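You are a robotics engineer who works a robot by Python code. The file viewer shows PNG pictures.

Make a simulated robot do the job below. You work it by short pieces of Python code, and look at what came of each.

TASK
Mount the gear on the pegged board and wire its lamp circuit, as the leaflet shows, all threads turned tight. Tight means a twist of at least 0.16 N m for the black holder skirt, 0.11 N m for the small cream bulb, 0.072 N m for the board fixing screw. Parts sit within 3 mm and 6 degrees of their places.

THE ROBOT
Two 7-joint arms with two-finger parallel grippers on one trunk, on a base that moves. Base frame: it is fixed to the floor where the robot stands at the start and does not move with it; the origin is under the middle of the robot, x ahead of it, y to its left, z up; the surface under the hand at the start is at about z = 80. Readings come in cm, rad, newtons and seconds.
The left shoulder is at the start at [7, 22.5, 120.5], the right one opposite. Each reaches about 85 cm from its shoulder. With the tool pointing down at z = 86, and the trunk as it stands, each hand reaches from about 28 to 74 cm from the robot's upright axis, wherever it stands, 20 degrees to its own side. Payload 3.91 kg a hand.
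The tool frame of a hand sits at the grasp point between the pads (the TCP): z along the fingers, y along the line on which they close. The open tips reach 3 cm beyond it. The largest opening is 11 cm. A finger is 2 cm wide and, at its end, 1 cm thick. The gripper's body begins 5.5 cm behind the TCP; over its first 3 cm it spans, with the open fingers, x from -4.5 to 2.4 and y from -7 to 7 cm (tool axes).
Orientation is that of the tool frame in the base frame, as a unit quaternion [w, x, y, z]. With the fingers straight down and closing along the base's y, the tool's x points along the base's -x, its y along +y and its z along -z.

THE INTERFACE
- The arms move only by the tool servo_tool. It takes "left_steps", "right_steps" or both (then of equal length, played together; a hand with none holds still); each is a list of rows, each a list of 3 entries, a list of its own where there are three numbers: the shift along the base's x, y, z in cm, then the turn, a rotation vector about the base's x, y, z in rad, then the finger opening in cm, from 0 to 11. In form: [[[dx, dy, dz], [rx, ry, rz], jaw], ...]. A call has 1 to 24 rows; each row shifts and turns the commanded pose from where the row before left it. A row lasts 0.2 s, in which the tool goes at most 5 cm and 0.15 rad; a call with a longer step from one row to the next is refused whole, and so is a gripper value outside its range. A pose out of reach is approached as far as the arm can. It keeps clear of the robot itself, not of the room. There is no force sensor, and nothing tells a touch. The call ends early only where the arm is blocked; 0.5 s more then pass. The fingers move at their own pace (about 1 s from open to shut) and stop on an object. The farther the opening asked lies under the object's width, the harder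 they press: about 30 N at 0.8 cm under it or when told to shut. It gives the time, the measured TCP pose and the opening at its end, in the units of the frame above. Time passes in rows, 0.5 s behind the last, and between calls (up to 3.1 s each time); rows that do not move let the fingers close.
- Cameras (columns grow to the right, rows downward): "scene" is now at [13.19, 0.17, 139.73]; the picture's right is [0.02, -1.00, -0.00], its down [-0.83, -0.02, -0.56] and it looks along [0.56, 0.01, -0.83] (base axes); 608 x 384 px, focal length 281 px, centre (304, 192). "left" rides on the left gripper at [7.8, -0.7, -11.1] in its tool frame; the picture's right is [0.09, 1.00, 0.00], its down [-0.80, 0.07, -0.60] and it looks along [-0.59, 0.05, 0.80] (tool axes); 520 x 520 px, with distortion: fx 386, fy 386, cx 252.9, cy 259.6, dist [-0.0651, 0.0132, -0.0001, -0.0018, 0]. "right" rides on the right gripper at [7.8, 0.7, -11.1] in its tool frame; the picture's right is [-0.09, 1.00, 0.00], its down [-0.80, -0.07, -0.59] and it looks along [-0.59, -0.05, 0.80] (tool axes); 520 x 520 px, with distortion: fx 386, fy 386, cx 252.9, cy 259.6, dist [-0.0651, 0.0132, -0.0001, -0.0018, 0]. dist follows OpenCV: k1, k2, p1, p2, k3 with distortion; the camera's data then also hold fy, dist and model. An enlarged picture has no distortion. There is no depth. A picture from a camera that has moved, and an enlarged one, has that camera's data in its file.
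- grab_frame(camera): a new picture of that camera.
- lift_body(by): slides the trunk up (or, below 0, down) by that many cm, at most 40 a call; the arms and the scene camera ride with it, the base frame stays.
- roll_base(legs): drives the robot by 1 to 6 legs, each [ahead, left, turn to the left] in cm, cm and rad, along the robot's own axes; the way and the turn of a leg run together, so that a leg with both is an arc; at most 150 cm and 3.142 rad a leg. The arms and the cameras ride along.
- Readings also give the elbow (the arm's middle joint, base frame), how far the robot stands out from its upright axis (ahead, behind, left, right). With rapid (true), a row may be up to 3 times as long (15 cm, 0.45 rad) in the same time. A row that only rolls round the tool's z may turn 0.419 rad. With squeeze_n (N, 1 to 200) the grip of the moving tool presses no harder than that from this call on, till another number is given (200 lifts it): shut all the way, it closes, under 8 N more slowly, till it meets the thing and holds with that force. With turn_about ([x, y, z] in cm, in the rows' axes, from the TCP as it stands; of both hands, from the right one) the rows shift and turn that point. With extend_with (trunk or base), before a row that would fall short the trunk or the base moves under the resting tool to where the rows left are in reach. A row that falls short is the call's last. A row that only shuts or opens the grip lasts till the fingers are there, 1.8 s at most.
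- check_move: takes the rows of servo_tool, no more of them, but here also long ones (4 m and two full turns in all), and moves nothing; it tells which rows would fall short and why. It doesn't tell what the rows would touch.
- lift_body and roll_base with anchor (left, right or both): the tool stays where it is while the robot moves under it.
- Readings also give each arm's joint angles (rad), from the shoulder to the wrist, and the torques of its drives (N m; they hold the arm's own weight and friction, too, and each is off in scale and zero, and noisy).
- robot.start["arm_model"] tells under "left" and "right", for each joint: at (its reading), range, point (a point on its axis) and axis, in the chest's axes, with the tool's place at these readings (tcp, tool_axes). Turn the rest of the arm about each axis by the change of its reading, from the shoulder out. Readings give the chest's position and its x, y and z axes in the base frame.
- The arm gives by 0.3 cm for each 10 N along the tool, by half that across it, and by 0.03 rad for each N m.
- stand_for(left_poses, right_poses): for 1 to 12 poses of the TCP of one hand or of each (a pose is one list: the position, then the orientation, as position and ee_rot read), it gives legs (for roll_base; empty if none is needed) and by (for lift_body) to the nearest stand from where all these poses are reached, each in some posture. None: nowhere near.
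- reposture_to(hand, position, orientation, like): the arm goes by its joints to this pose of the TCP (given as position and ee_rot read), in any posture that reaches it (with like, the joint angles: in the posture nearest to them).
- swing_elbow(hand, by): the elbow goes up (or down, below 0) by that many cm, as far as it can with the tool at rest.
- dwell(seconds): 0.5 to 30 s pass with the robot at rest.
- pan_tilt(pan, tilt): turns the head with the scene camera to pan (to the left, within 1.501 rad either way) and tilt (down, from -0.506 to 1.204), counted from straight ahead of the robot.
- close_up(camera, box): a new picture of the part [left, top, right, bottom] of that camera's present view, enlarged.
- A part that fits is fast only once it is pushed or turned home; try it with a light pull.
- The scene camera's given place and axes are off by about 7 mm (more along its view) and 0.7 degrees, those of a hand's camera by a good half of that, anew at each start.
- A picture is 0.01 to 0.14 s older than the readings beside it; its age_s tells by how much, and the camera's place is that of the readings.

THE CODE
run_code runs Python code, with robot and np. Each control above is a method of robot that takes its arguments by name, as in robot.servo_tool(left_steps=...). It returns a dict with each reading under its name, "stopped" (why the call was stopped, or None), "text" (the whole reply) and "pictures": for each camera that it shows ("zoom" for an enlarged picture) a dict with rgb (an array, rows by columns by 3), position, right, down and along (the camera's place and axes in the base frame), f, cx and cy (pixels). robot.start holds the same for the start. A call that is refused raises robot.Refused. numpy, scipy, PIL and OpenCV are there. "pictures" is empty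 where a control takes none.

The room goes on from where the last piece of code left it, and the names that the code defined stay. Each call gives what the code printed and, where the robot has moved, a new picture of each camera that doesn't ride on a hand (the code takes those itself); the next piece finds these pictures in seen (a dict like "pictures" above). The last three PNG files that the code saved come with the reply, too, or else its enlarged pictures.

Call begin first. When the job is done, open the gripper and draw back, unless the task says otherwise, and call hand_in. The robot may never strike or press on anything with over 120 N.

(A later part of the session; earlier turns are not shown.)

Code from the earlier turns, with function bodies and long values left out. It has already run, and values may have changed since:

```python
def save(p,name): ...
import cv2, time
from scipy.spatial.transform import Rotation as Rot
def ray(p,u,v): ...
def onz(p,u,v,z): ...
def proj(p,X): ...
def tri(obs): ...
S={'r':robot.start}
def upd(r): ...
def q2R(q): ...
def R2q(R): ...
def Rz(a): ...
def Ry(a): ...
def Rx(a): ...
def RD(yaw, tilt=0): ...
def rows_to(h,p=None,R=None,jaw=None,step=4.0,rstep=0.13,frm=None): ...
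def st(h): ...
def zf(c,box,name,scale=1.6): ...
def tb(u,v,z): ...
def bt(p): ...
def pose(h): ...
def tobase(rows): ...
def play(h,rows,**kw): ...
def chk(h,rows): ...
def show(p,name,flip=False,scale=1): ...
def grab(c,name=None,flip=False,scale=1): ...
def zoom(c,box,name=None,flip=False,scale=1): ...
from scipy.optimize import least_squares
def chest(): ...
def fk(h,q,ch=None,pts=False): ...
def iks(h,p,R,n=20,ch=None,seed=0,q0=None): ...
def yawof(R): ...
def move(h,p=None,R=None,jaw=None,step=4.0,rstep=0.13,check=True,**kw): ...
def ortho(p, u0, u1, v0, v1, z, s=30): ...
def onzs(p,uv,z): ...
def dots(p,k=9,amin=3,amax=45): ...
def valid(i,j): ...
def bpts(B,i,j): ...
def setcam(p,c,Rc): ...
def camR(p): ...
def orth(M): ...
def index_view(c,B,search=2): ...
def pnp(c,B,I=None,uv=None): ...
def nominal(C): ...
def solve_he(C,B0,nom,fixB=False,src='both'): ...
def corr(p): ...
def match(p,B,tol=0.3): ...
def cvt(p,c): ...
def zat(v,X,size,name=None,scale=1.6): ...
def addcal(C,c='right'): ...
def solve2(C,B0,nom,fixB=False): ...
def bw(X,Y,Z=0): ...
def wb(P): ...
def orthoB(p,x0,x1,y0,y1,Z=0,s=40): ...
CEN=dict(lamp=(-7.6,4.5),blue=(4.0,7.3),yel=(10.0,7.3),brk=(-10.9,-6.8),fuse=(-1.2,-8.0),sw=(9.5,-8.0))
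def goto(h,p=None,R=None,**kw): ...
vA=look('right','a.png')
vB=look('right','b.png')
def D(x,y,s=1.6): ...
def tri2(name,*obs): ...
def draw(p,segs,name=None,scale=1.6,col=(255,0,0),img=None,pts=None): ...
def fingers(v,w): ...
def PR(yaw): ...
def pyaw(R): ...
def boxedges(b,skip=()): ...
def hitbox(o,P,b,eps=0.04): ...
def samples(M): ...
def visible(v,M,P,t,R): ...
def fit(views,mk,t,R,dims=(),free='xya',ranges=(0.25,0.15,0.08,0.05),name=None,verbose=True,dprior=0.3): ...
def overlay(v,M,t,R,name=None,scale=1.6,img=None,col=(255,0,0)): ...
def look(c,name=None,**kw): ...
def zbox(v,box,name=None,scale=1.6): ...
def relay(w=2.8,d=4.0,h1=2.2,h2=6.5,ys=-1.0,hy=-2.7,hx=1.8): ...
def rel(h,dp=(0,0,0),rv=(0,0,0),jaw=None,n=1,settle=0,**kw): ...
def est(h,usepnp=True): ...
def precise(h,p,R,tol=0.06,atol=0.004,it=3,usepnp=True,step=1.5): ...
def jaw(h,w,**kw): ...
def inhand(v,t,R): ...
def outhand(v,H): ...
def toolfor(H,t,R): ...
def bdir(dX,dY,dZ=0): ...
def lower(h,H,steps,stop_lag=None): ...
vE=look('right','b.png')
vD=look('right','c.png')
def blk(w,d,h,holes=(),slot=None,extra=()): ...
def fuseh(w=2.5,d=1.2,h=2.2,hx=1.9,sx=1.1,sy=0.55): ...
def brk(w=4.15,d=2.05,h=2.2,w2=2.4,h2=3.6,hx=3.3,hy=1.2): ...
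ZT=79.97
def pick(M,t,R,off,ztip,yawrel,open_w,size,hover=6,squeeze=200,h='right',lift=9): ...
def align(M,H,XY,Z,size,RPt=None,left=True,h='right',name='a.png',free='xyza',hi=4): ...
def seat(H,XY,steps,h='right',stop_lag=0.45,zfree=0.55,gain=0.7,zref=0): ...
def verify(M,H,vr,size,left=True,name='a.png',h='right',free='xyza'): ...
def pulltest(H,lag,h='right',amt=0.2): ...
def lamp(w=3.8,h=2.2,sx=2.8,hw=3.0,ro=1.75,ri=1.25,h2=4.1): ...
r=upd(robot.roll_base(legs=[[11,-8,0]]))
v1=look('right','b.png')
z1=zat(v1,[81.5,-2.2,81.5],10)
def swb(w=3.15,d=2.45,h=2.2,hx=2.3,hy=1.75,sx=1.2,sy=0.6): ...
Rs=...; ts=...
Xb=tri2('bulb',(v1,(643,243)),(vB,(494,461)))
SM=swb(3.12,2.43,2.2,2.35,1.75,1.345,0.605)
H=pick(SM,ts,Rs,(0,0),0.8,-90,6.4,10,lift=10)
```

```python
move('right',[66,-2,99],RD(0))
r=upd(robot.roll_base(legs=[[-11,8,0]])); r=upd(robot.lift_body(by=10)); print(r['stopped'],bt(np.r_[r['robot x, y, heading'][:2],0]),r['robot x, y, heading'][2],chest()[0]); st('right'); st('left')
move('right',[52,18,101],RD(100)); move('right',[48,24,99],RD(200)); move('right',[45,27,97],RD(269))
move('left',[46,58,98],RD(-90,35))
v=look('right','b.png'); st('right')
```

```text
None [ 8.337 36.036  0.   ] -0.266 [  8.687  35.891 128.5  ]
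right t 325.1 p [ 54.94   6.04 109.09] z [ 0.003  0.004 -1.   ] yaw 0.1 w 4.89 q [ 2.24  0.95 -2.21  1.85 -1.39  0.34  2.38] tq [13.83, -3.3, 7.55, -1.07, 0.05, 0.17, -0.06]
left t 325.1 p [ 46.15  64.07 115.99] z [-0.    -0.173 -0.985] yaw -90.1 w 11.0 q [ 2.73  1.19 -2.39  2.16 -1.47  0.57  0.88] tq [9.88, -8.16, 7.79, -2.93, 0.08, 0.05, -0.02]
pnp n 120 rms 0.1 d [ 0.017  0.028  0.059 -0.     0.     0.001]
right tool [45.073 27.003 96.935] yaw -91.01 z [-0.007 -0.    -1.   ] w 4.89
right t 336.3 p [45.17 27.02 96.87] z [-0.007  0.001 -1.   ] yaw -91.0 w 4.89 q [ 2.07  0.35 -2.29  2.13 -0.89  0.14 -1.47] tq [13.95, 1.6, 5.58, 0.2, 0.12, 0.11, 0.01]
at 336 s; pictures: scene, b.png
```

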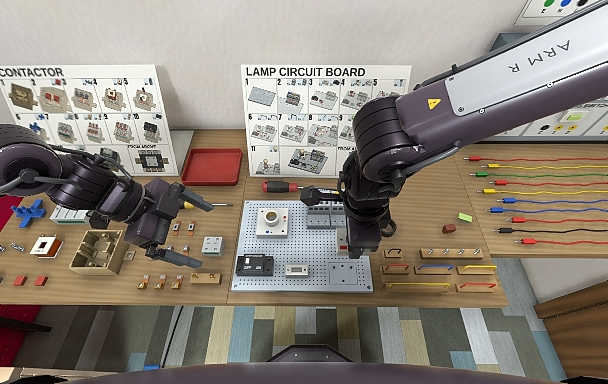

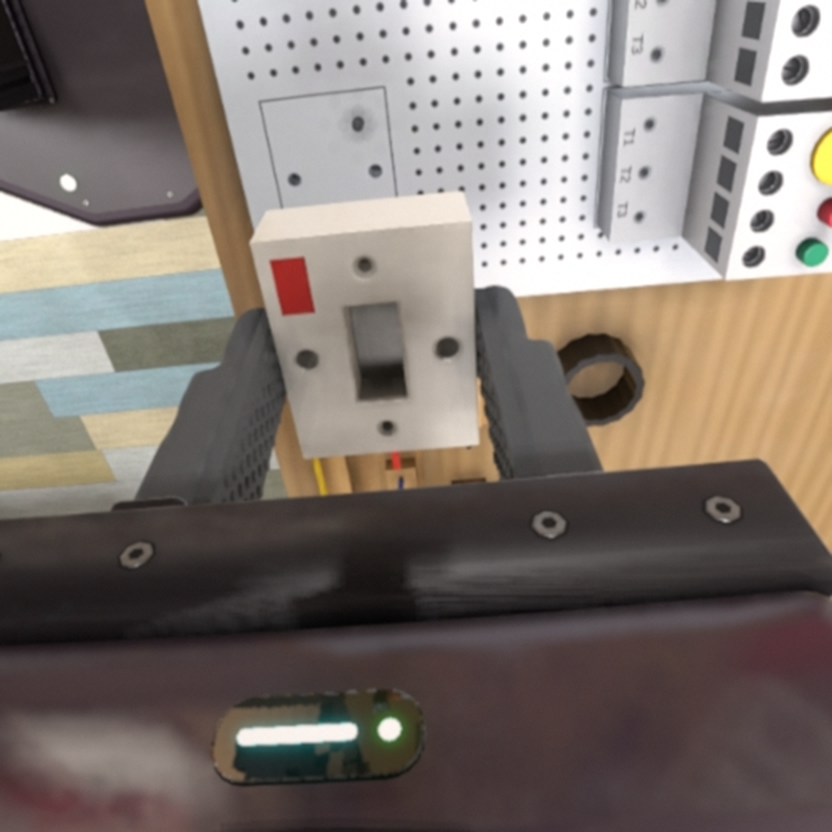

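```python
H=align(SM,H,CEN['sw'],1.1,10,name='b.png')
b=wb(outhand(est('right'),H)[0]); assert np.abs(b[:2]-CEN['sw']).max()<0.15
vr,lag=seat(H,CEN['sw'],[0.2,0.2,0.3,0.3,0.25,0.25,0.25,0.25],gain=0.5,stop_lag=0.7); verify(SM,H,vr,10)
```

```text
right precise err [ 0.07  -0.048 -0.129] [ 0.004 -0.002  0.001] pnp True it 1
right precise err [-0.026 -0.06  -0.069] [-0.004  0.006  0.   ] pnp True it 2
pnp n 271 rms 0.09 d [ 0.046 -0.021 -0.037 -0.    -0.001  0.   ]
left tool [46.081 57.988 98.076] yaw -90.05 z [ 0.    -0.571 -0.821] w 11.0
fit t [42.988 27.922 82.541] yaw -0.44 up [-0.005 -0.004  1.   ] dims [] n 156 med 0.006
board [ 9.434 -7.94   1.176] yaw 0.2542245794026954 [0.09  0.023 3.898]
cmd 0.98 at [ 9.529 -7.987  1.001] yaw 0.23 up [-0.005 -0.004] lag 0.03 pnp True w 4.89 tq [13.22, 0.34, 5.93, 2.09]
cmd 0.78 at [ 9.536 -7.993  0.733] yaw 0.25 up [-0.005 -0.004] lag -0.04 pnp True w 4.89 tq [13.51, 0.52, 5.72, 2.17]
cmd 0.48 at [ 9.503 -7.996  0.505] yaw 0.25 up [-0.006 -0.005] lag 0.03 pnp True w 4.89 tq [13.23, 0.35, 5.72, 2.2]
cmd 0.18 at [ 9.502 -7.994  0.184] yaw 0.25 up [-0.006 -0.005] lag 0.01 pnp True w 4.89 tq [13.48, 0.77, 5.8, 2.2]
cmd -0.07 at [ 9.502 -7.994 -0.02 ] yaw 0.26 up [-0.004 -0.003] lag 0.05 pnp True w 4.89 tq [12.63, 0.61, 5.62, 2.0]
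cmd -0.32 at [ 9.503 -7.996 -0.042] yaw 0.27 up [-0.002 -0.   ] lag 0.28 pnp True w 4.89 tq [11.68, 1.06, 4.42, 2.09]
cmd -0.57 at [ 9.503 -7.996 -0.043] yaw 0.28 up [-0.001  0.   ] lag 0.53 pnp True w 4.89 tq [9.33, 0.13, 3.04, 1.16]
cmd -0.82 at [ 9.502 -7.996 -0.043] yaw 0.28 up [-0.001  0.   ] lag 0.78 pnp True w 4.89 tq [8.47, -0.23, 2.22, 0.93]
fit t [42.931 27.853 81.323] yaw -0.51 up [-0.001  0.     1.   ] dims [] n 183 med 0.009
board [ 9.503 -7.997 -0.042] yaw 0.18246934495061484 inhand [0.09  0.022 3.897]
at 346 s; pictures: scene, b.png, a.png
```

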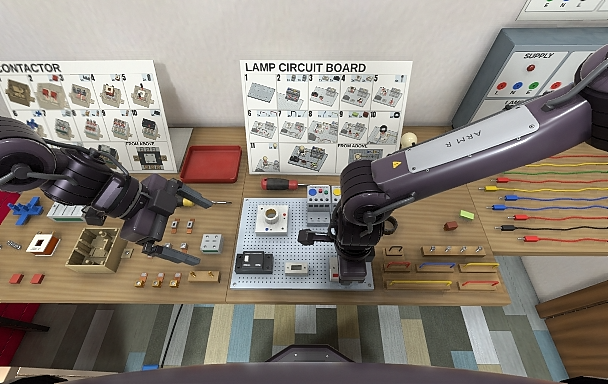

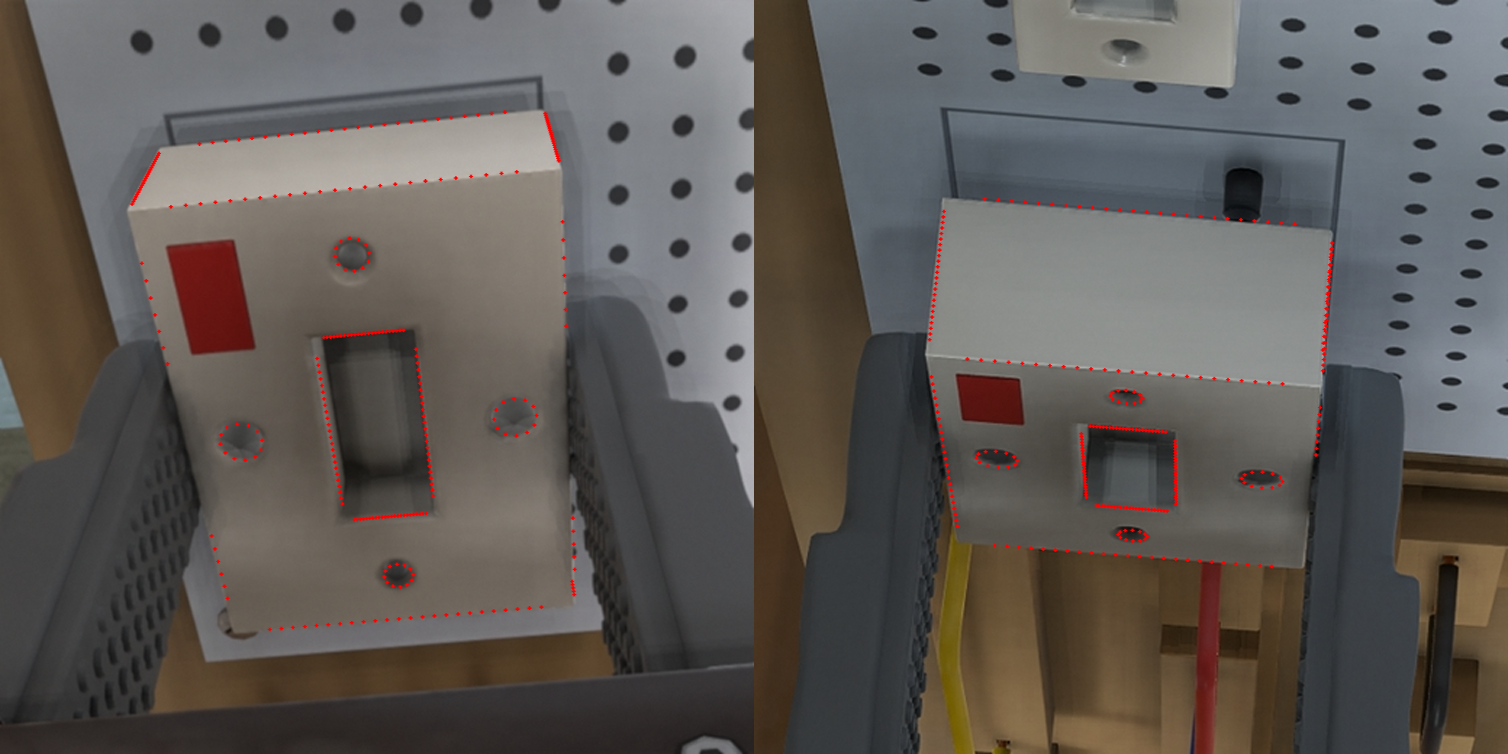

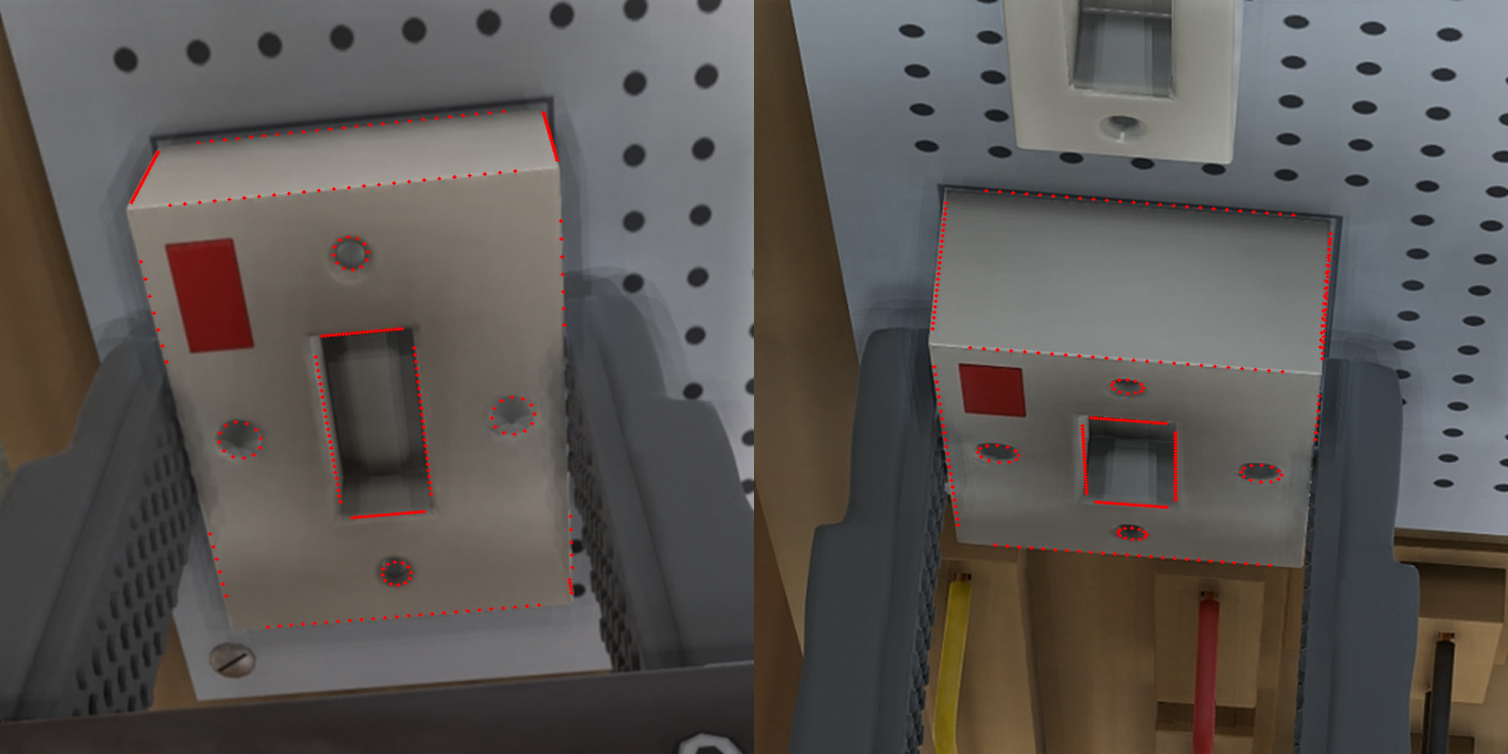

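```python
m=pulltest(H,lag,amt=0.15)
vr=lower('right',H,[0.4,-0.3])
jaw('right',6.4); rel('right',[0,0,11],n=4)
move('right',[47,20,96],RD(180)); move('right',[47.5,4,92],RD(90),jaw=3); upd(robot.dwell(seconds=0.5))
vS1=look('right','a.png'); zS1=zat(vS1,[47.3,5.3,83],7,'b.png')
move('right',[47,3,91],RD(0,25)); upd(robot.dwell(seconds=0.5))
vS2=look('right','c.png'); 
```

```text
pull: moved 0.126
cmd -0.42 at [ 9.503 -7.996 -0.04 ] yaw 0.27 up [-0.001  0.   ] lag 0.38 pnp True w 4.89 tq [11.29, 0.66, 4.04, 1.75]
cmd -0.12 at [ 9.503 -7.995 -0.04 ] yaw 0.28 up [-0.002 -0.   ] lag 0.08 pnp True w 4.89 tq [12.35, 1.13, 4.86, 1.97]
width 6.37
right tool [47.573  4.064 92.087] yaw 90.13 z [ 0.001 -0.002 -1.   ] w 2.97
right tool [46.952  2.935 90.956] yaw -0.07 z [ 0.419 -0.001 -0.908] w 2.97
at 364 s; pictures: scene, a.png, b.png, c.png
```

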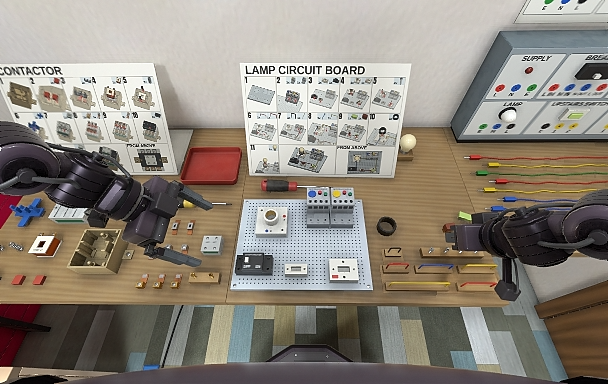

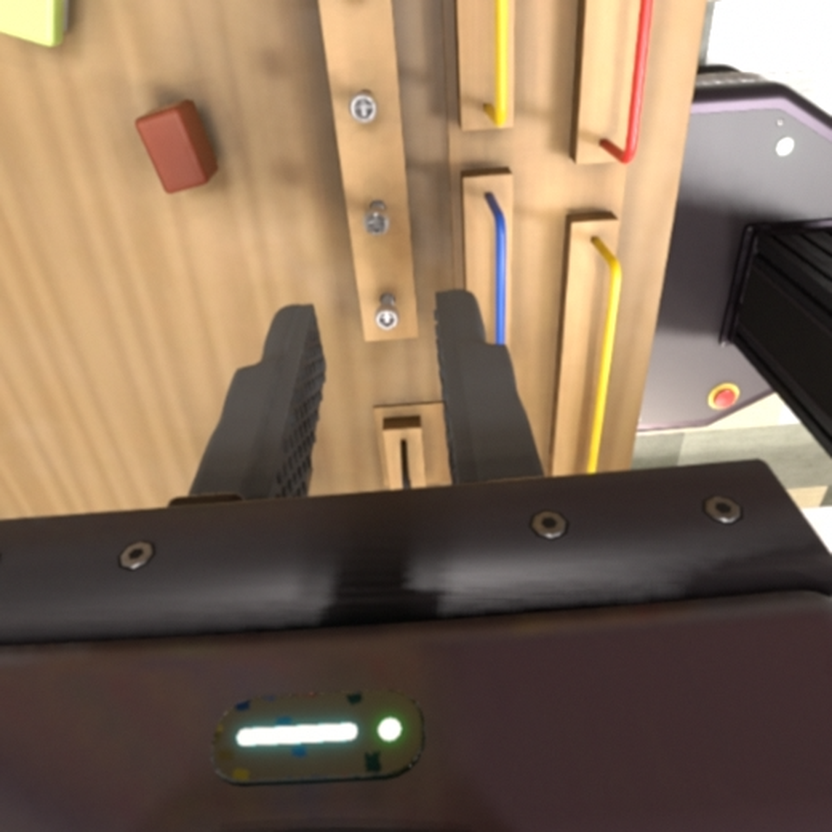

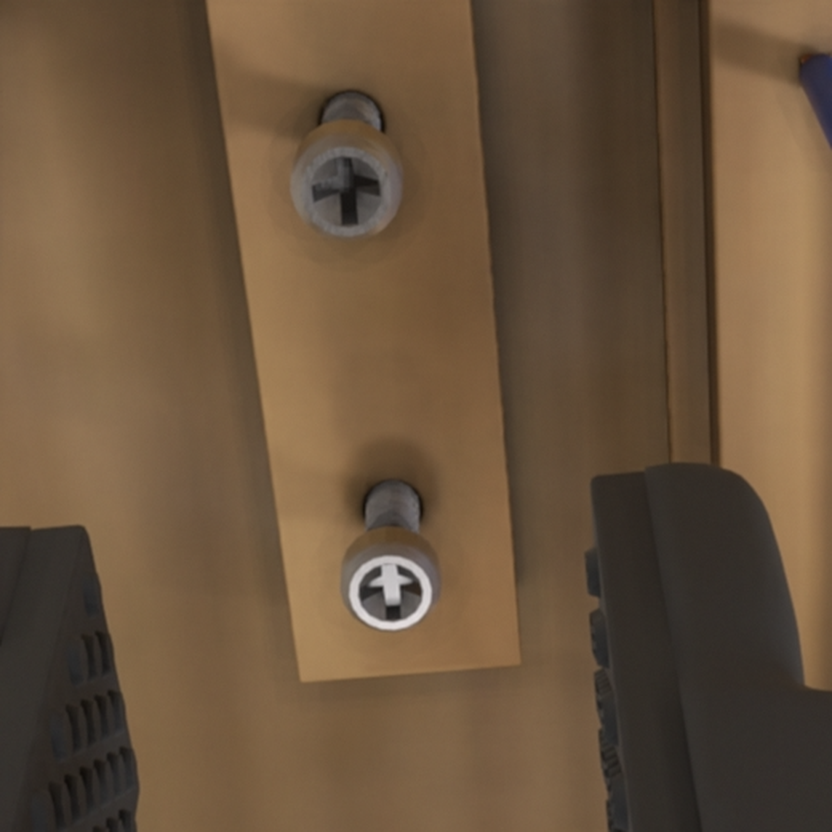

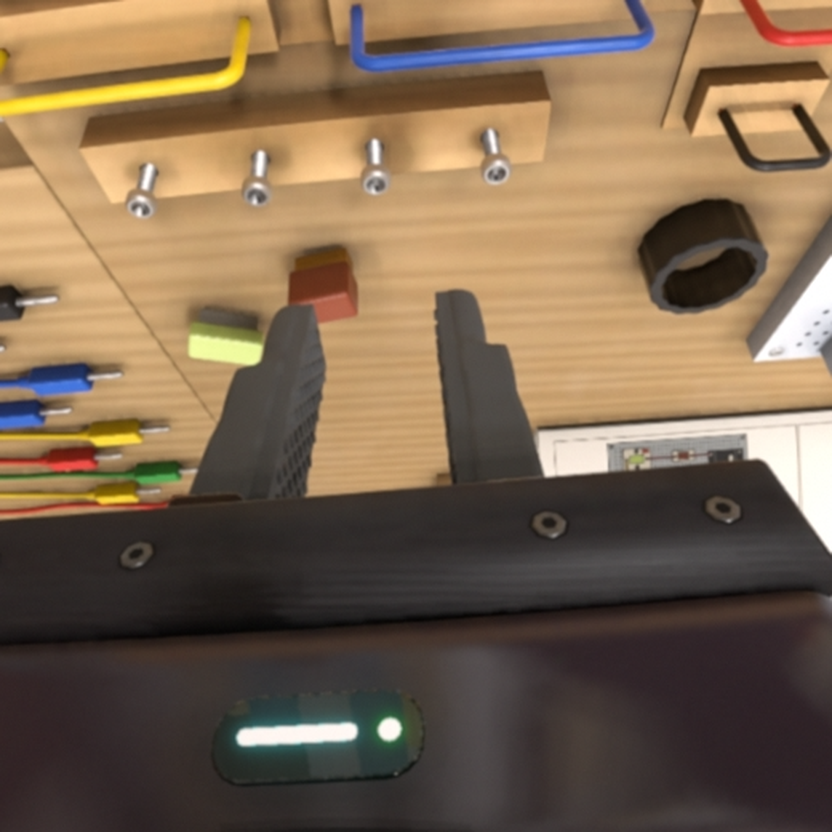

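```python
SC=[]
SC.append(tri2('s1 top',(vS1,(387,319)),(vS2,(497,173)),(vD,(295,73)),(vE,(504,338))))
SC.append(tri2('s2 top',(vS1,(376,224)),(vS2,(376,183)),(vD,(190,84)),(vE,(505,251))))
SC.append(tri2('s3 top',(vS1,(363,108)),(vS2,(256,195)),(vD,(88,97)),(vE,(506,149))))
SC.append(tri2('s4 top',(vS2,(140,206)),(vE,(506,24))))
tri2('s1 base',(vS1,(388,302)),(vS2,(490,136)))
def circ(c,r,n=24): return [np.array(c)+r*np.array([np.cos(a),np.sin(a),0]) for a in np.linspace(0,2*np.pi,n+1)]
z=zat(vS2,SC[0]-[0,0,0.8],3.5); c=SC[0]
draw(z,[circ(c,0.35),circ(c-[0,0,.15],.45),circ(c-[0,0,.45],.45),circ(c-[0,0,1.0],.25),circ(c-[0,0,1.5],.25)],'a.png'); show(z,'b.png',scale=1.6)
```

```text
s1 top [47.69  6.71 83.21] [[0.4, -0.5], [0.8, 0.0], [-0.1, 0.9], [0.2, -0.0]]
s2 top [47.64  3.12 83.21] [[0.8, -1.1], [0.9, 0.4], [0.1, 0.6], [-0.0, 0.2]]
s3 top [47.59 -0.48 83.26] [[1.0, -0.8], [1.4, 0.9], [-0.0, -0.2], [-0.4, -0.5]]
s4 top [47.49 -4.08 83.22] [[0.8, 0.2], [0.4, -0.8]]
s1 base [47.67  6.75 81.6 ] [[0.4, -1.4], [1.6, 1.0]]
at 364 s; pictures: a.png, b.png
```

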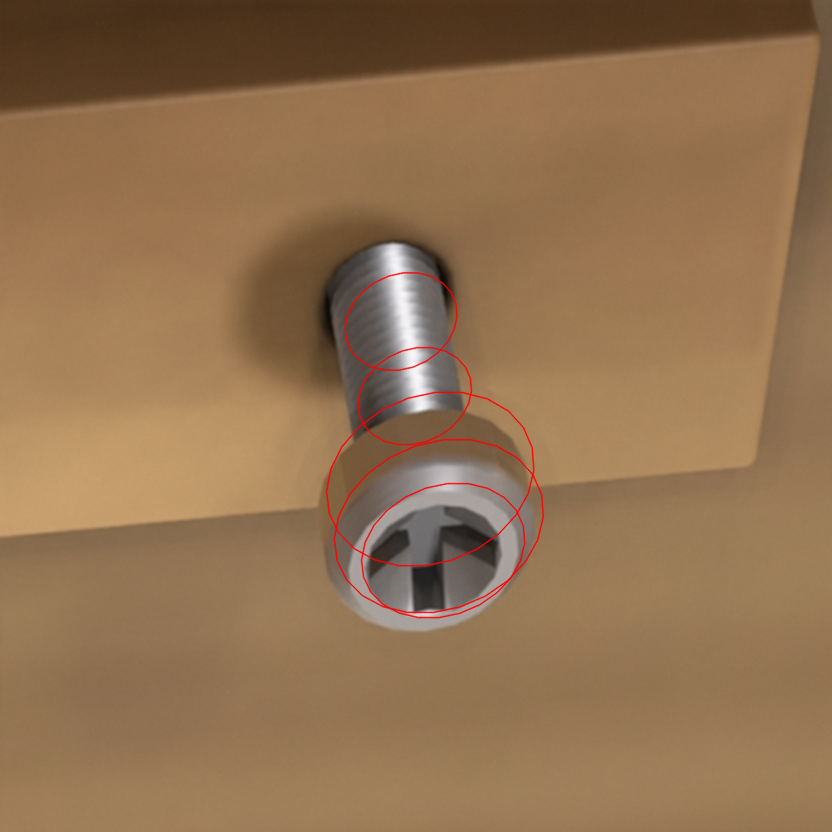

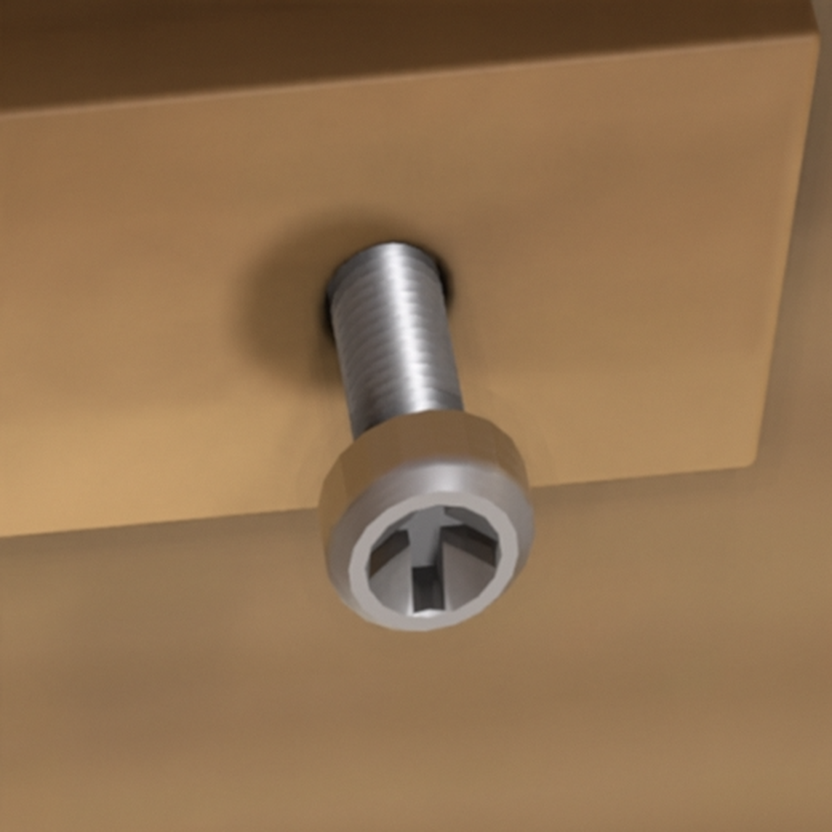

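```python
src3='''
def samples(M,o=None):
    P=[];Tn=[]; n=M.get('n',10)
    for a,b in M.get('edges',[]):
        a=np.array(a,float);b=np.array(b,float);L=np.linalg.norm(b-a)
        for t in np.linspace(0.1,0.9,n): P.append(a+(b-a)*t);Tn.append((b-a)/L)
    nc=M.get('nc',12)
    for c,r in M.get('circles',[]):
        for t in np.arange(nc)*2*np.pi/nc:
            P.append(np.array(c)+r*np.array([np.cos(t),np.sin(t),0]));Tn.append([-np.sin(t),np.cos(t),0])
    for c,r,side in M.get('arcs',[]):   # half circle facing the camera (side=1) or away (-1)
        a0=np.arctan2(o[1]-c[1],o[0]-c[0])+(0 if side>0 else np.pi)
        for t in a0+np.linspace(-1.1,1.1,n):
            P.append(np.array(c)+r*np.array([np.cos(t),np.sin(t),0]));Tn.append([-np.sin(t),np.cos(t),0])
    for a,b,r in M.get('cyls',[]):
        a=np.array(a,float);b=np.array(b,float);d=(b-a)/np.linalg.norm(b-a); w=a-o; w=w-d*(w@d); D_=np.linalg.norm(w); w/=D_; m=np.cross(d,w)
        for s in(-1,1):
            for t in np.linspace(0.05,0.95,n): P.append(a+(b-a)*t+r*(s*m*np.sqrt(1-(r/D_)**2)-w*r/D_));Tn.append(d)
    for c,r in M.get('spheres',[]):
        c=np.array(c,float); w=c-o; D_=np.linalg.norm(w); w/=D_; m=np.cross(w,[0,0,1.]); m/=np.linalg.norm(m); k=np.cross(m,w)
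        for t in np.linspace(-0.3,np.pi+0.3,3*n):
            P.append(c-w*r*r/D_+r*np.sqrt(1-(r/D_)**2)*(m*np.cos(t)+k*np.sin(t)));Tn.append(-m*np.sin(t)+k*np.cos(t))
    return np.array(P),np.array(Tn)
def fit(views,mk,t,R,dims=(),free='xya',ranges=(0.25,0.15,0.08,0.05),name=None,verbose=True,dprior=0.3,pw=0.01):
    t=np.array(t,float); dims=np.array(dims,float); d0=dims.copy(); nd=len(dims); idx=['xyzrpa'.index(c) for c in free]
    ims=[cv2.GaussianBlur(v['rgb'].astype('float32'),(0,0),0.9) for v in views]
    for rg in ranges:
        M=mk(*dims); obs=[]
        for v,im in zip(views,ims):
            o=R.T@(v['position']-t); P,Tn=samples(M,o)
            ok=np.where(visible(v,M,P,t,R))[0]
            if len(ok)<2: continue
            W=P[ok]@R.T+t; uv=proj(v,W); tg=proj(v,W+0.02*Tn[ok]@R.T)-uv; tl=np.linalg.norm(tg,axis=1,keepdims=True); tg/=tl; nm=tg[:,::-1]*[1,-1]
            ppc=v['f']/np.mean((W-v['position'])@v['along']); k=max(2,rg*ppc); s=np.arange(-k-1,k+1.01,0.5); prof=0
            for a in(-2,-1,0,1,2):
                G=(uv[:,None]+s[None,:,None]*nm[:,None]+a*tg[:,None]).astype('float32')
                prof=prof+cv2.remap(im,G[...,0],G[...,1],cv2.INTER_LINEAR,borderMode=cv2.BORDER_REPLICATE)/5
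            g=np.linalg.norm(prof[:,2:]-prof[:,:-2],axis=2); ss=s[1:-1]; gw=g*np.exp(-0.5*(ss/k)**2)
            j=gw[:,1:-1].argmax(1)+1; ii=np.arange(len(j)); a,b,c=g[ii,j-1],g[ii,j],g[ii,j+1]
            good=(b>=a)&(b>=c)&(b>2.0)&(tl[:,0]>0.005*ppc); off=ss[j]+0.25*(a-c)/np.minimum(a-2*b+c,-1e-6)
            obs.append((v,ok[good],(uv+off[:,None]*nm)[good],nm[good],ppc,np.minimum(b[good]/8,1),o,P))
        def un(x):
            y=np.zeros(6); y[idx]=x[:len(idx)]; return t+y[:3],Rot.from_rotvec(y[3:]).as_matrix()@R,dims+x[len(idx):]
        def f(x):
            t_,R_,d_=un(x); M_=mk(*d_) if nd else None
            return np.concatenate([w*((np.atleast_2d(proj(v,(samples(M_,o)[0] if nd else P)[k_]@R_.T+t_))-q)*n_).sum(1)/pc for v,k_,q,n_,pc,w,o,P in obs if len(k_)]+[(d_-d0)*0.01/dprior,x[:len(idx)]*pw])
        s_=least_squares(f,np.zeros(len(idx)+nd),loss='cauchy',f_scale=max(0.012,rg/5)); t,R,dims=un(s_.x)
    if verbose: print('fit t',t,'yaw',round(pyaw(R),2),'up',R[:,2],'dims',dims,'n',len(s_.fun),'med',round(np.median(np.abs(s_.fun)),4))
    if name:
        out=[overlay(v,mk(*dims),t,R,scale=1.6 if len(views)==1 else 1.45) for v in views]
        if len(out)>2:
            if len(out)%2: out.append(out[0]*0)
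            show(np.vstack([np.hstack(out[i:i+2]) for i in range(0,len(out),2)]),name)
        else: show(np.hstack(out),name)
    return t,R,dims
def overlay(v,M,t,R,name=None,scale=1.6,img=None,col=(255,0,0)):
    M=dict(M,n=14,nc=max(16,M.get('nc',12))); P,_=samples(M,R.T@(v['position']-t)); ok=visible(v,M,P,t,R)
    im=cv2.resize(v['rgb'],None,fx=scale,fy=scale,interpolation=cv2.INTER_CUBIC) if img is None else img
    if ok.any():
        for q in np.atleast_2d((proj(v,P[ok]@R.T+t)+.5)*scale-.5): cv2.circle(im,tuple(int(round(a*16)) for a in q),20,col,-1,cv2.LINE_AA,4)
    if name: show(im,name)
    return im
def shead(r1=0.36,r0=0.285,rh=0.45):  # origin: centre of the head's top
    return dict(boxes=[],circles=[((0,0,0),r1),((0,0,0),r0)],nc=20,cyls=[((0,0,-0.12),(0,0,-0.4),rh)],n=5)
'''
exec(src3)
zS2=z
c1,_,dm=fit([zS1,zS2],shead,SC[0],np.eye(3),dims=[.36,.285,.45],free='xyz',ranges=(.1,.06,.04,.03),name='a.png')
move('right',[47.6,6.7,93],RD(90),jaw=2.0); move('right',[47.6,6.7,88],RD(90),step=2); upd(robot.dwell(seconds=0.5))
v=look('right'); z=zat(v,c1,3.5)
HM=shead(*dm)
c2,_,_=fit([z],lambda:HM,c1,np.eye(3),free='xy',ranges=(.15,.1,.06,.04,.03),name='b.png')
```

```text
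fit t [47.694  6.704 83.282] yaw 90.0 up [0. 0. 1.] dims [0.321 0.32  0.417] n 60 med 0.0035
right tool [47.523  6.545 87.986] yaw 90.01 z [-0.001  0.004 -1.   ] w 1.98
fit t [47.664  6.713 83.282] yaw 90.0 up [0. 0. 1.] dims [] n 31 med 0.0054
at 368 s; pictures: scene, a.png, b.png
```

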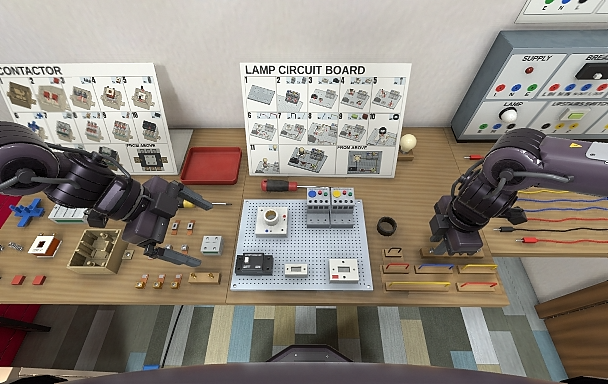

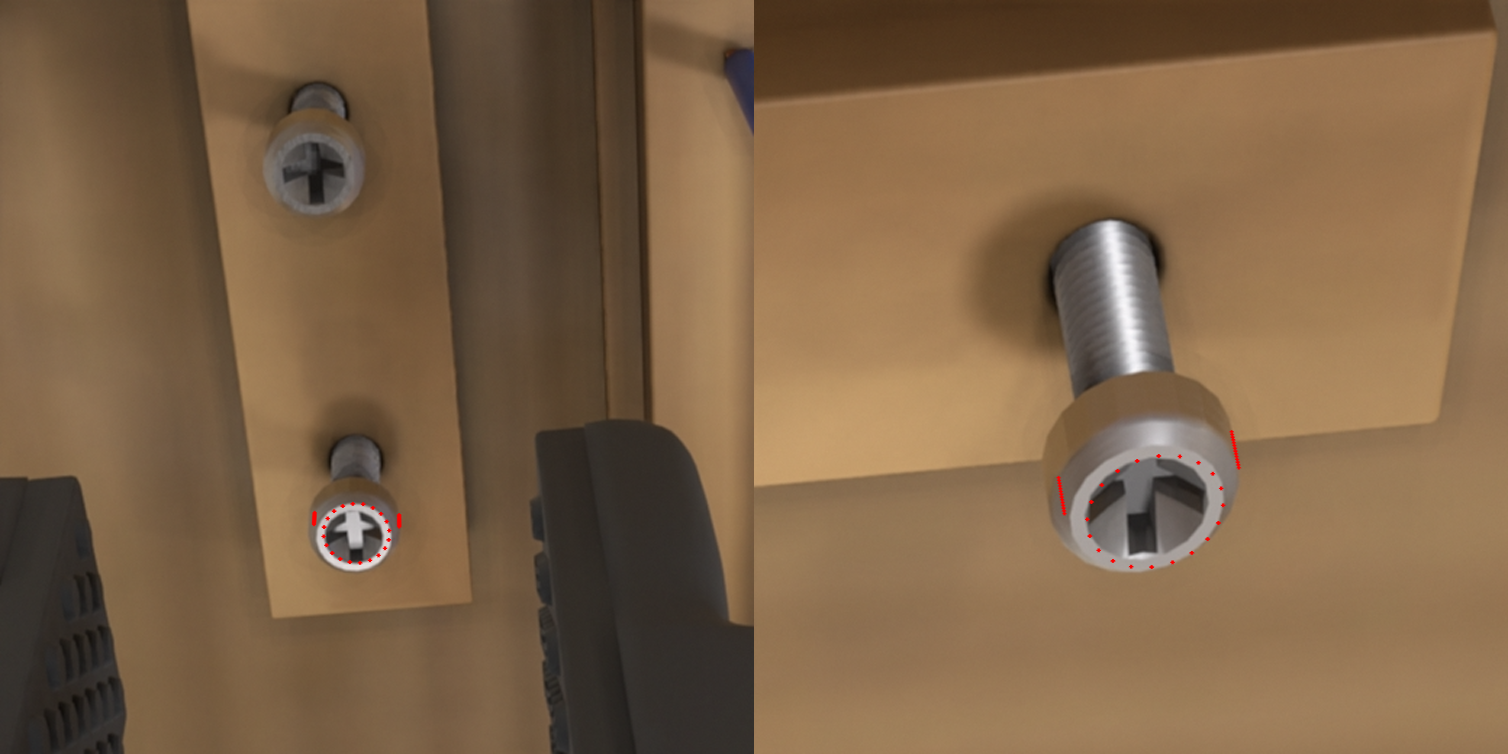

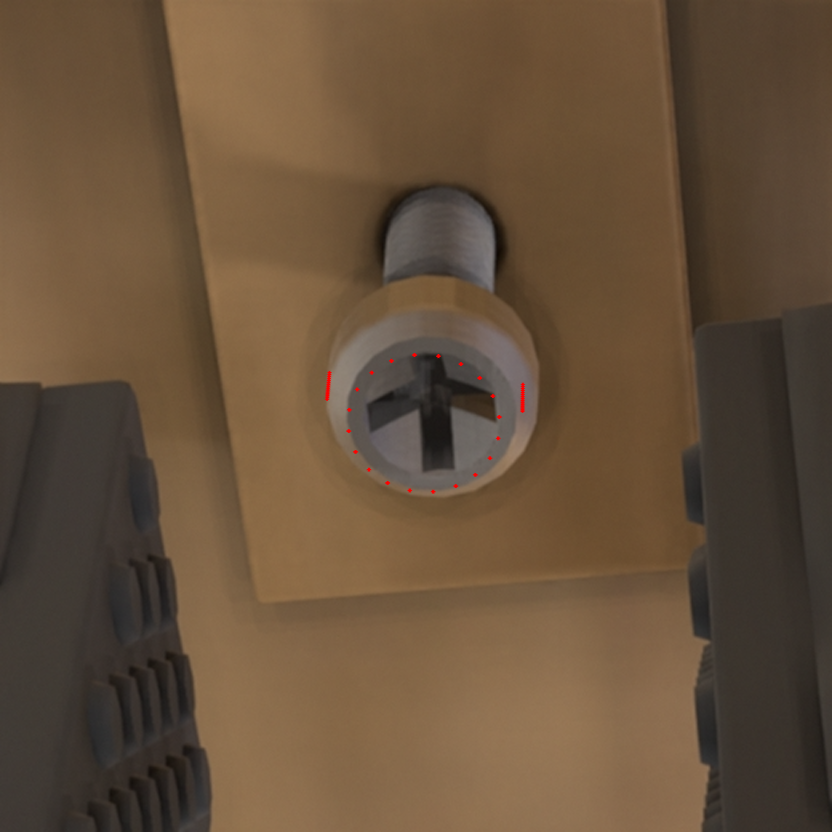

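```python
def hough(views,M,t,R,span=(0.3,0.3,0),step=0.02,cap=6,name=None,verbose=True,axes=None):
    t=np.array(t,float); A=np.eye(3) if axes is None else axes; pre=[]
    for v in views:
        im=cv2.GaussianBlur(v['rgb'].astype('float32'),(0,0),1.3); gx=cv2.Sobel(im,cv2.CV_32F,1,0)/8; gy=cv2.Sobel(im,cv2.CV_32F,0,1)/8
        P,Tn=samples(M,R.T@(v['position']-t)); ok=visible(v,M,P,t,R)
        if ok.sum()<2: continue
        W=P[ok]@R.T+t; uv=proj(v,W); tg=proj(v,W+0.02*Tn[ok]@R.T)-uv; tg/=np.linalg.norm(tg,axis=1,keepdims=True); nm=tg[:,::-1]*[1,-1]
        J=np.stack([(proj(v,W+0.1*A[:,k])-uv)/0.1 for k in range(3)],0); pre.append((gx,gy,uv,nm,J))
    def score(Dl):
        s=0
        for gx,gy,uv,nm,J in pre:
            G=(uv[None]+np.einsum('ck,kpd->cpd',Dl,J)).astype('float32'); out=[]
            for i in range(0,len(G),20000):
                g=G[i:i+20000]; a=cv2.remap(gx,g[...,0],g[...,1],cv2.INTER_LINEAR); b=cv2.remap(gy,g[...,0],g[...,1],cv2.INTER_LINEAR)
                gn=np.linalg.norm(a*nm[None,:,:1]+b*nm[None,:,1:],axis=2); gt=np.linalg.norm(-a*nm[None,:,1:]+b*nm[None,:,:1],axis=2)
                e=(gn-gt).clip(0); out.append((e/(e+cap)).sum(1))
            s=s+np.concatenate(out)
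        return s
    c=np.zeros(3); sp=np.array(span,float)
    for stp in(step,step/4):
        g=np.stack(np.meshgrid(*[np.arange(-int(s/stp),int(s/stp)+1)*stp for s in sp],indexing='ij'),-1).reshape(-1,3)+c
        sc_=score(g); c=g[sc_.argmax()]; sp=np.where(sp>0,step*1.5,0)
    t=t+A@c
    if verbose: print('hough',t,'shift',c,'score',round(sc_.max()/sum(len(p[2]) for p in pre),2))
    if name: show(np.hstack([overlay(v,M,t,R,scale=1.6 if len(views)==1 else 1.45) for v in views]),name)
    return t
def shead(r1=0.36,r0=0.28,rh=0.455):
    return dict(boxes=[],circles=[((0,0,0),r1),((0,0,0),r0)],nc=24,cyls=[((0,0,-0.12),(0,0,-0.4),rh)],arcs=[((0,0,-0.42),rh,1),((0,0,-0.12),rh,1)],n=7)
HM=shead(); I3=np.eye(3)
c1=hough([zS1,zS2,z],HM,c1,I3,span=(.15,.15,.2),name='a.png')
c2=hough([z],HM,c1,I3)
v=precise('right',[c2[0],c2[1],c2[2]-0.65+3],RD(90),it=2,tol=0.08,atol=0.006,step=1)
z=zat(v,c2,3.5); c3=hough([z],HM,c2,I3,name='b.png'); print('in tool',v['tR'].T@(c3-v['tp']))
```

```text
hough [47.629  6.654 83.337] shift [-0.065 -0.05   0.055] score 0.49
hough [47.624  6.649 83.337] shift [-0.005 -0.005  0.   ] score 0.47
right precise err [ 0.037 -0.063  0.018] [-0.003  0.006  0.   ] pnp False it 2
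hough [47.624  6.629 83.337] shift [ 0.   -0.02  0.  ] score 0.53
in tool [ 0.091 -0.024  2.332]
at 370 s; pictures: scene, b.png
```

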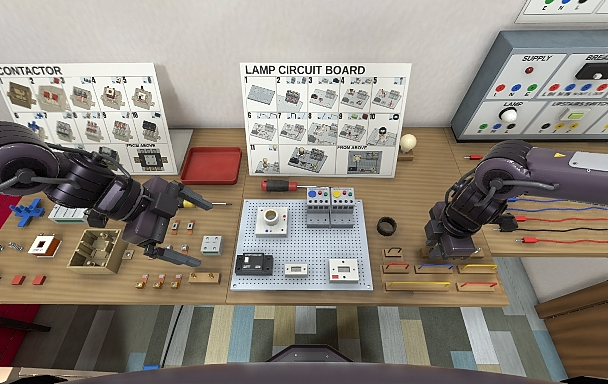

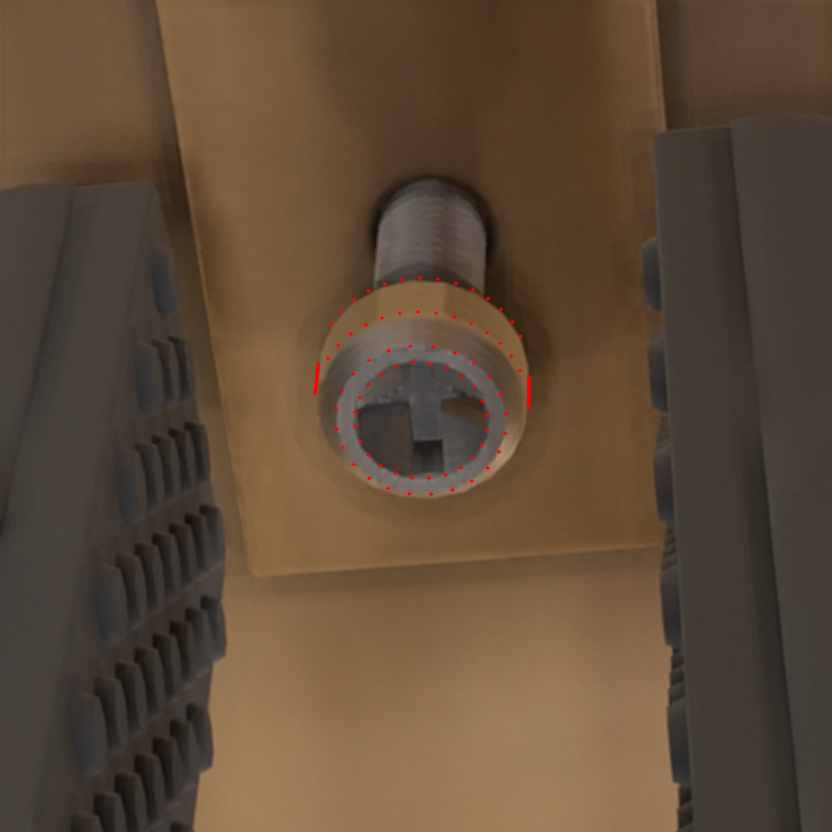

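```python
jaw('right',0,squeeze_n=20); upd(robot.dwell(seconds=0.5))
v=look('right'); z=zat(v,c3,3.5); c4=hough([z],HM,c3,I3,name='a.png'); Hs=inhand(v,c4,I3); print(Hs[0])
rel('right',[0,0,2.4],n=8); rel('right',[0,0,4],n=3,settle=1)
v=look('right'); t,R=outhand(v,Hs); z=zat(v,t-[0,0,1.3],4); c5=hough([z],HM,t,R,name='b.png'); print(inhand(v,c5,R)[0])
```

```text
width 0.81
right tool [47.587  6.688 85.701] yaw 90.0 z [ 0.003  0.004 -1.   ] w 0.81
hough [47.594  6.584 83.337] shift [-0.03  -0.045  0.   ] score 0.51
[0.113 0.001 2.363]
right tool [47.522  6.741 92.121] yaw 89.97 z [ 0.004  0.004 -1.   ] w 0.81
hough [47.526  6.637 89.757] shift [-0.005  0.     0.   ] score 0.4
[0.113 0.006 2.363]
at 375 s; pictures: scene, a.png, b.png
```

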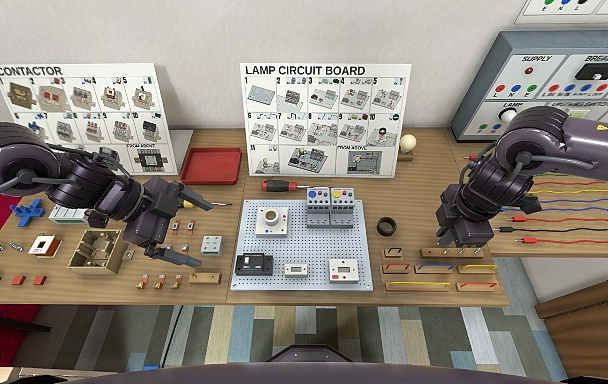

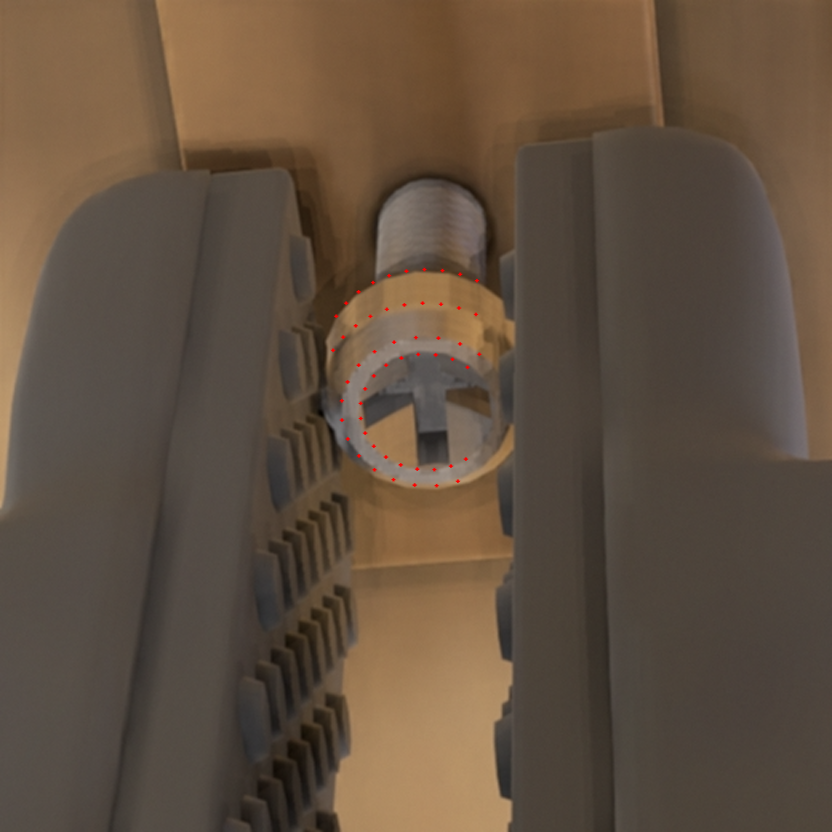

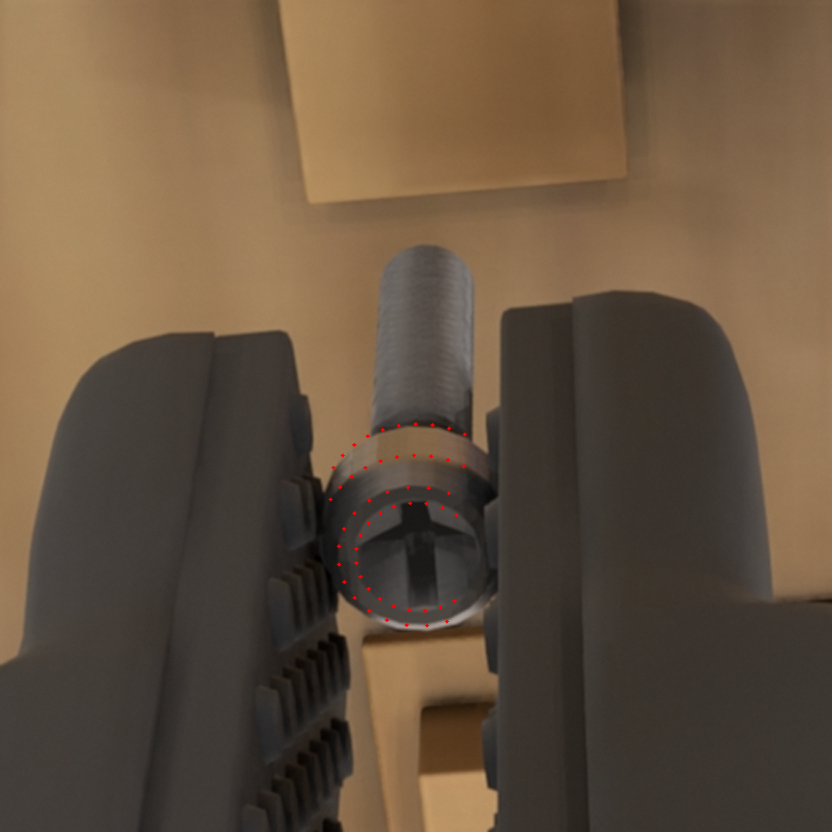

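```python
Hs=inhand(v,c5,R)
HOLE=dict(swF=(9.5,-6.25),swN=(9.5,-9.75),lpN=(-4.8,1.7),lpF=(-10.4,7.3))
def turnto(h,yaw,p=None):
    cur=yawof(pose(h)[1])%360 if h=='right' else -((-yawof(pose(h)[1]))%360)
    if h=='right' and cur>355 and S['r']['right_joint angles'][6]>0: cur-=360
    p0=pose(h)[0]; n=int(max(1,np.ceil(abs(yaw-cur)/120)))
    for k in range(1,n+1): move(h,p0 if p is None else p0+(np.array(p)-p0)*k/n,RD(cur+(yaw-cur)*k/n),rstep=0.14)
move('right',[46,12,95],RD(90)); turnto('right',330,bw(9.5,-6.25,11))
move('left',[44,51,95],RD(-90,38))
vr=precise('right',bw(9.5,-6.25,2.2+0.6+3.3+2.36),RD(330),it=2,atol=0.006); vl=look('left'); st('right')
t,R=outhand(vr,Hs); zr=zat(vr,t-[0,0,2],5); zl=zat(vl,t-[0,0,2],6)
def screw(L=3.2,rs=0.25):
    M=shead(); M['cyls']+=[((0,0,-1.0),(0,0,-L+0.15),rs)]; M['arcs']+=[((0,0,-L),rs-0.03,1)]; M['n']=12; return M
show(np.hstack([overlay(z_,screw(),t,R,scale=1.45) for z_ in(zr,zl)]),'a.png')
```

```text
right precise err [-0.072  0.07  -0.067] [-0.003  0.002  0.007] pnp True it 2
pnp n 257 rms 0.09 d [-0.014  0.016 -0.093  0.    -0.001  0.001]
left tool [43.949 50.981 94.944] yaw -89.91 z [ 0.004 -0.62  -0.785] w 11.0
right t 386.2 p [44.63 27.83 89.91] z [ 0.003  0.004 -1.   ] yaw -30.4 w 0.81 q [ 1.8   0.33 -2.26  2.01 -0.92 -0.05 -2.6 ] tq [13.55, 1.08, 5.83, 1.36, 0.2, 0.07, -0.01]
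at 386 s; pictures: scene, a.png
```

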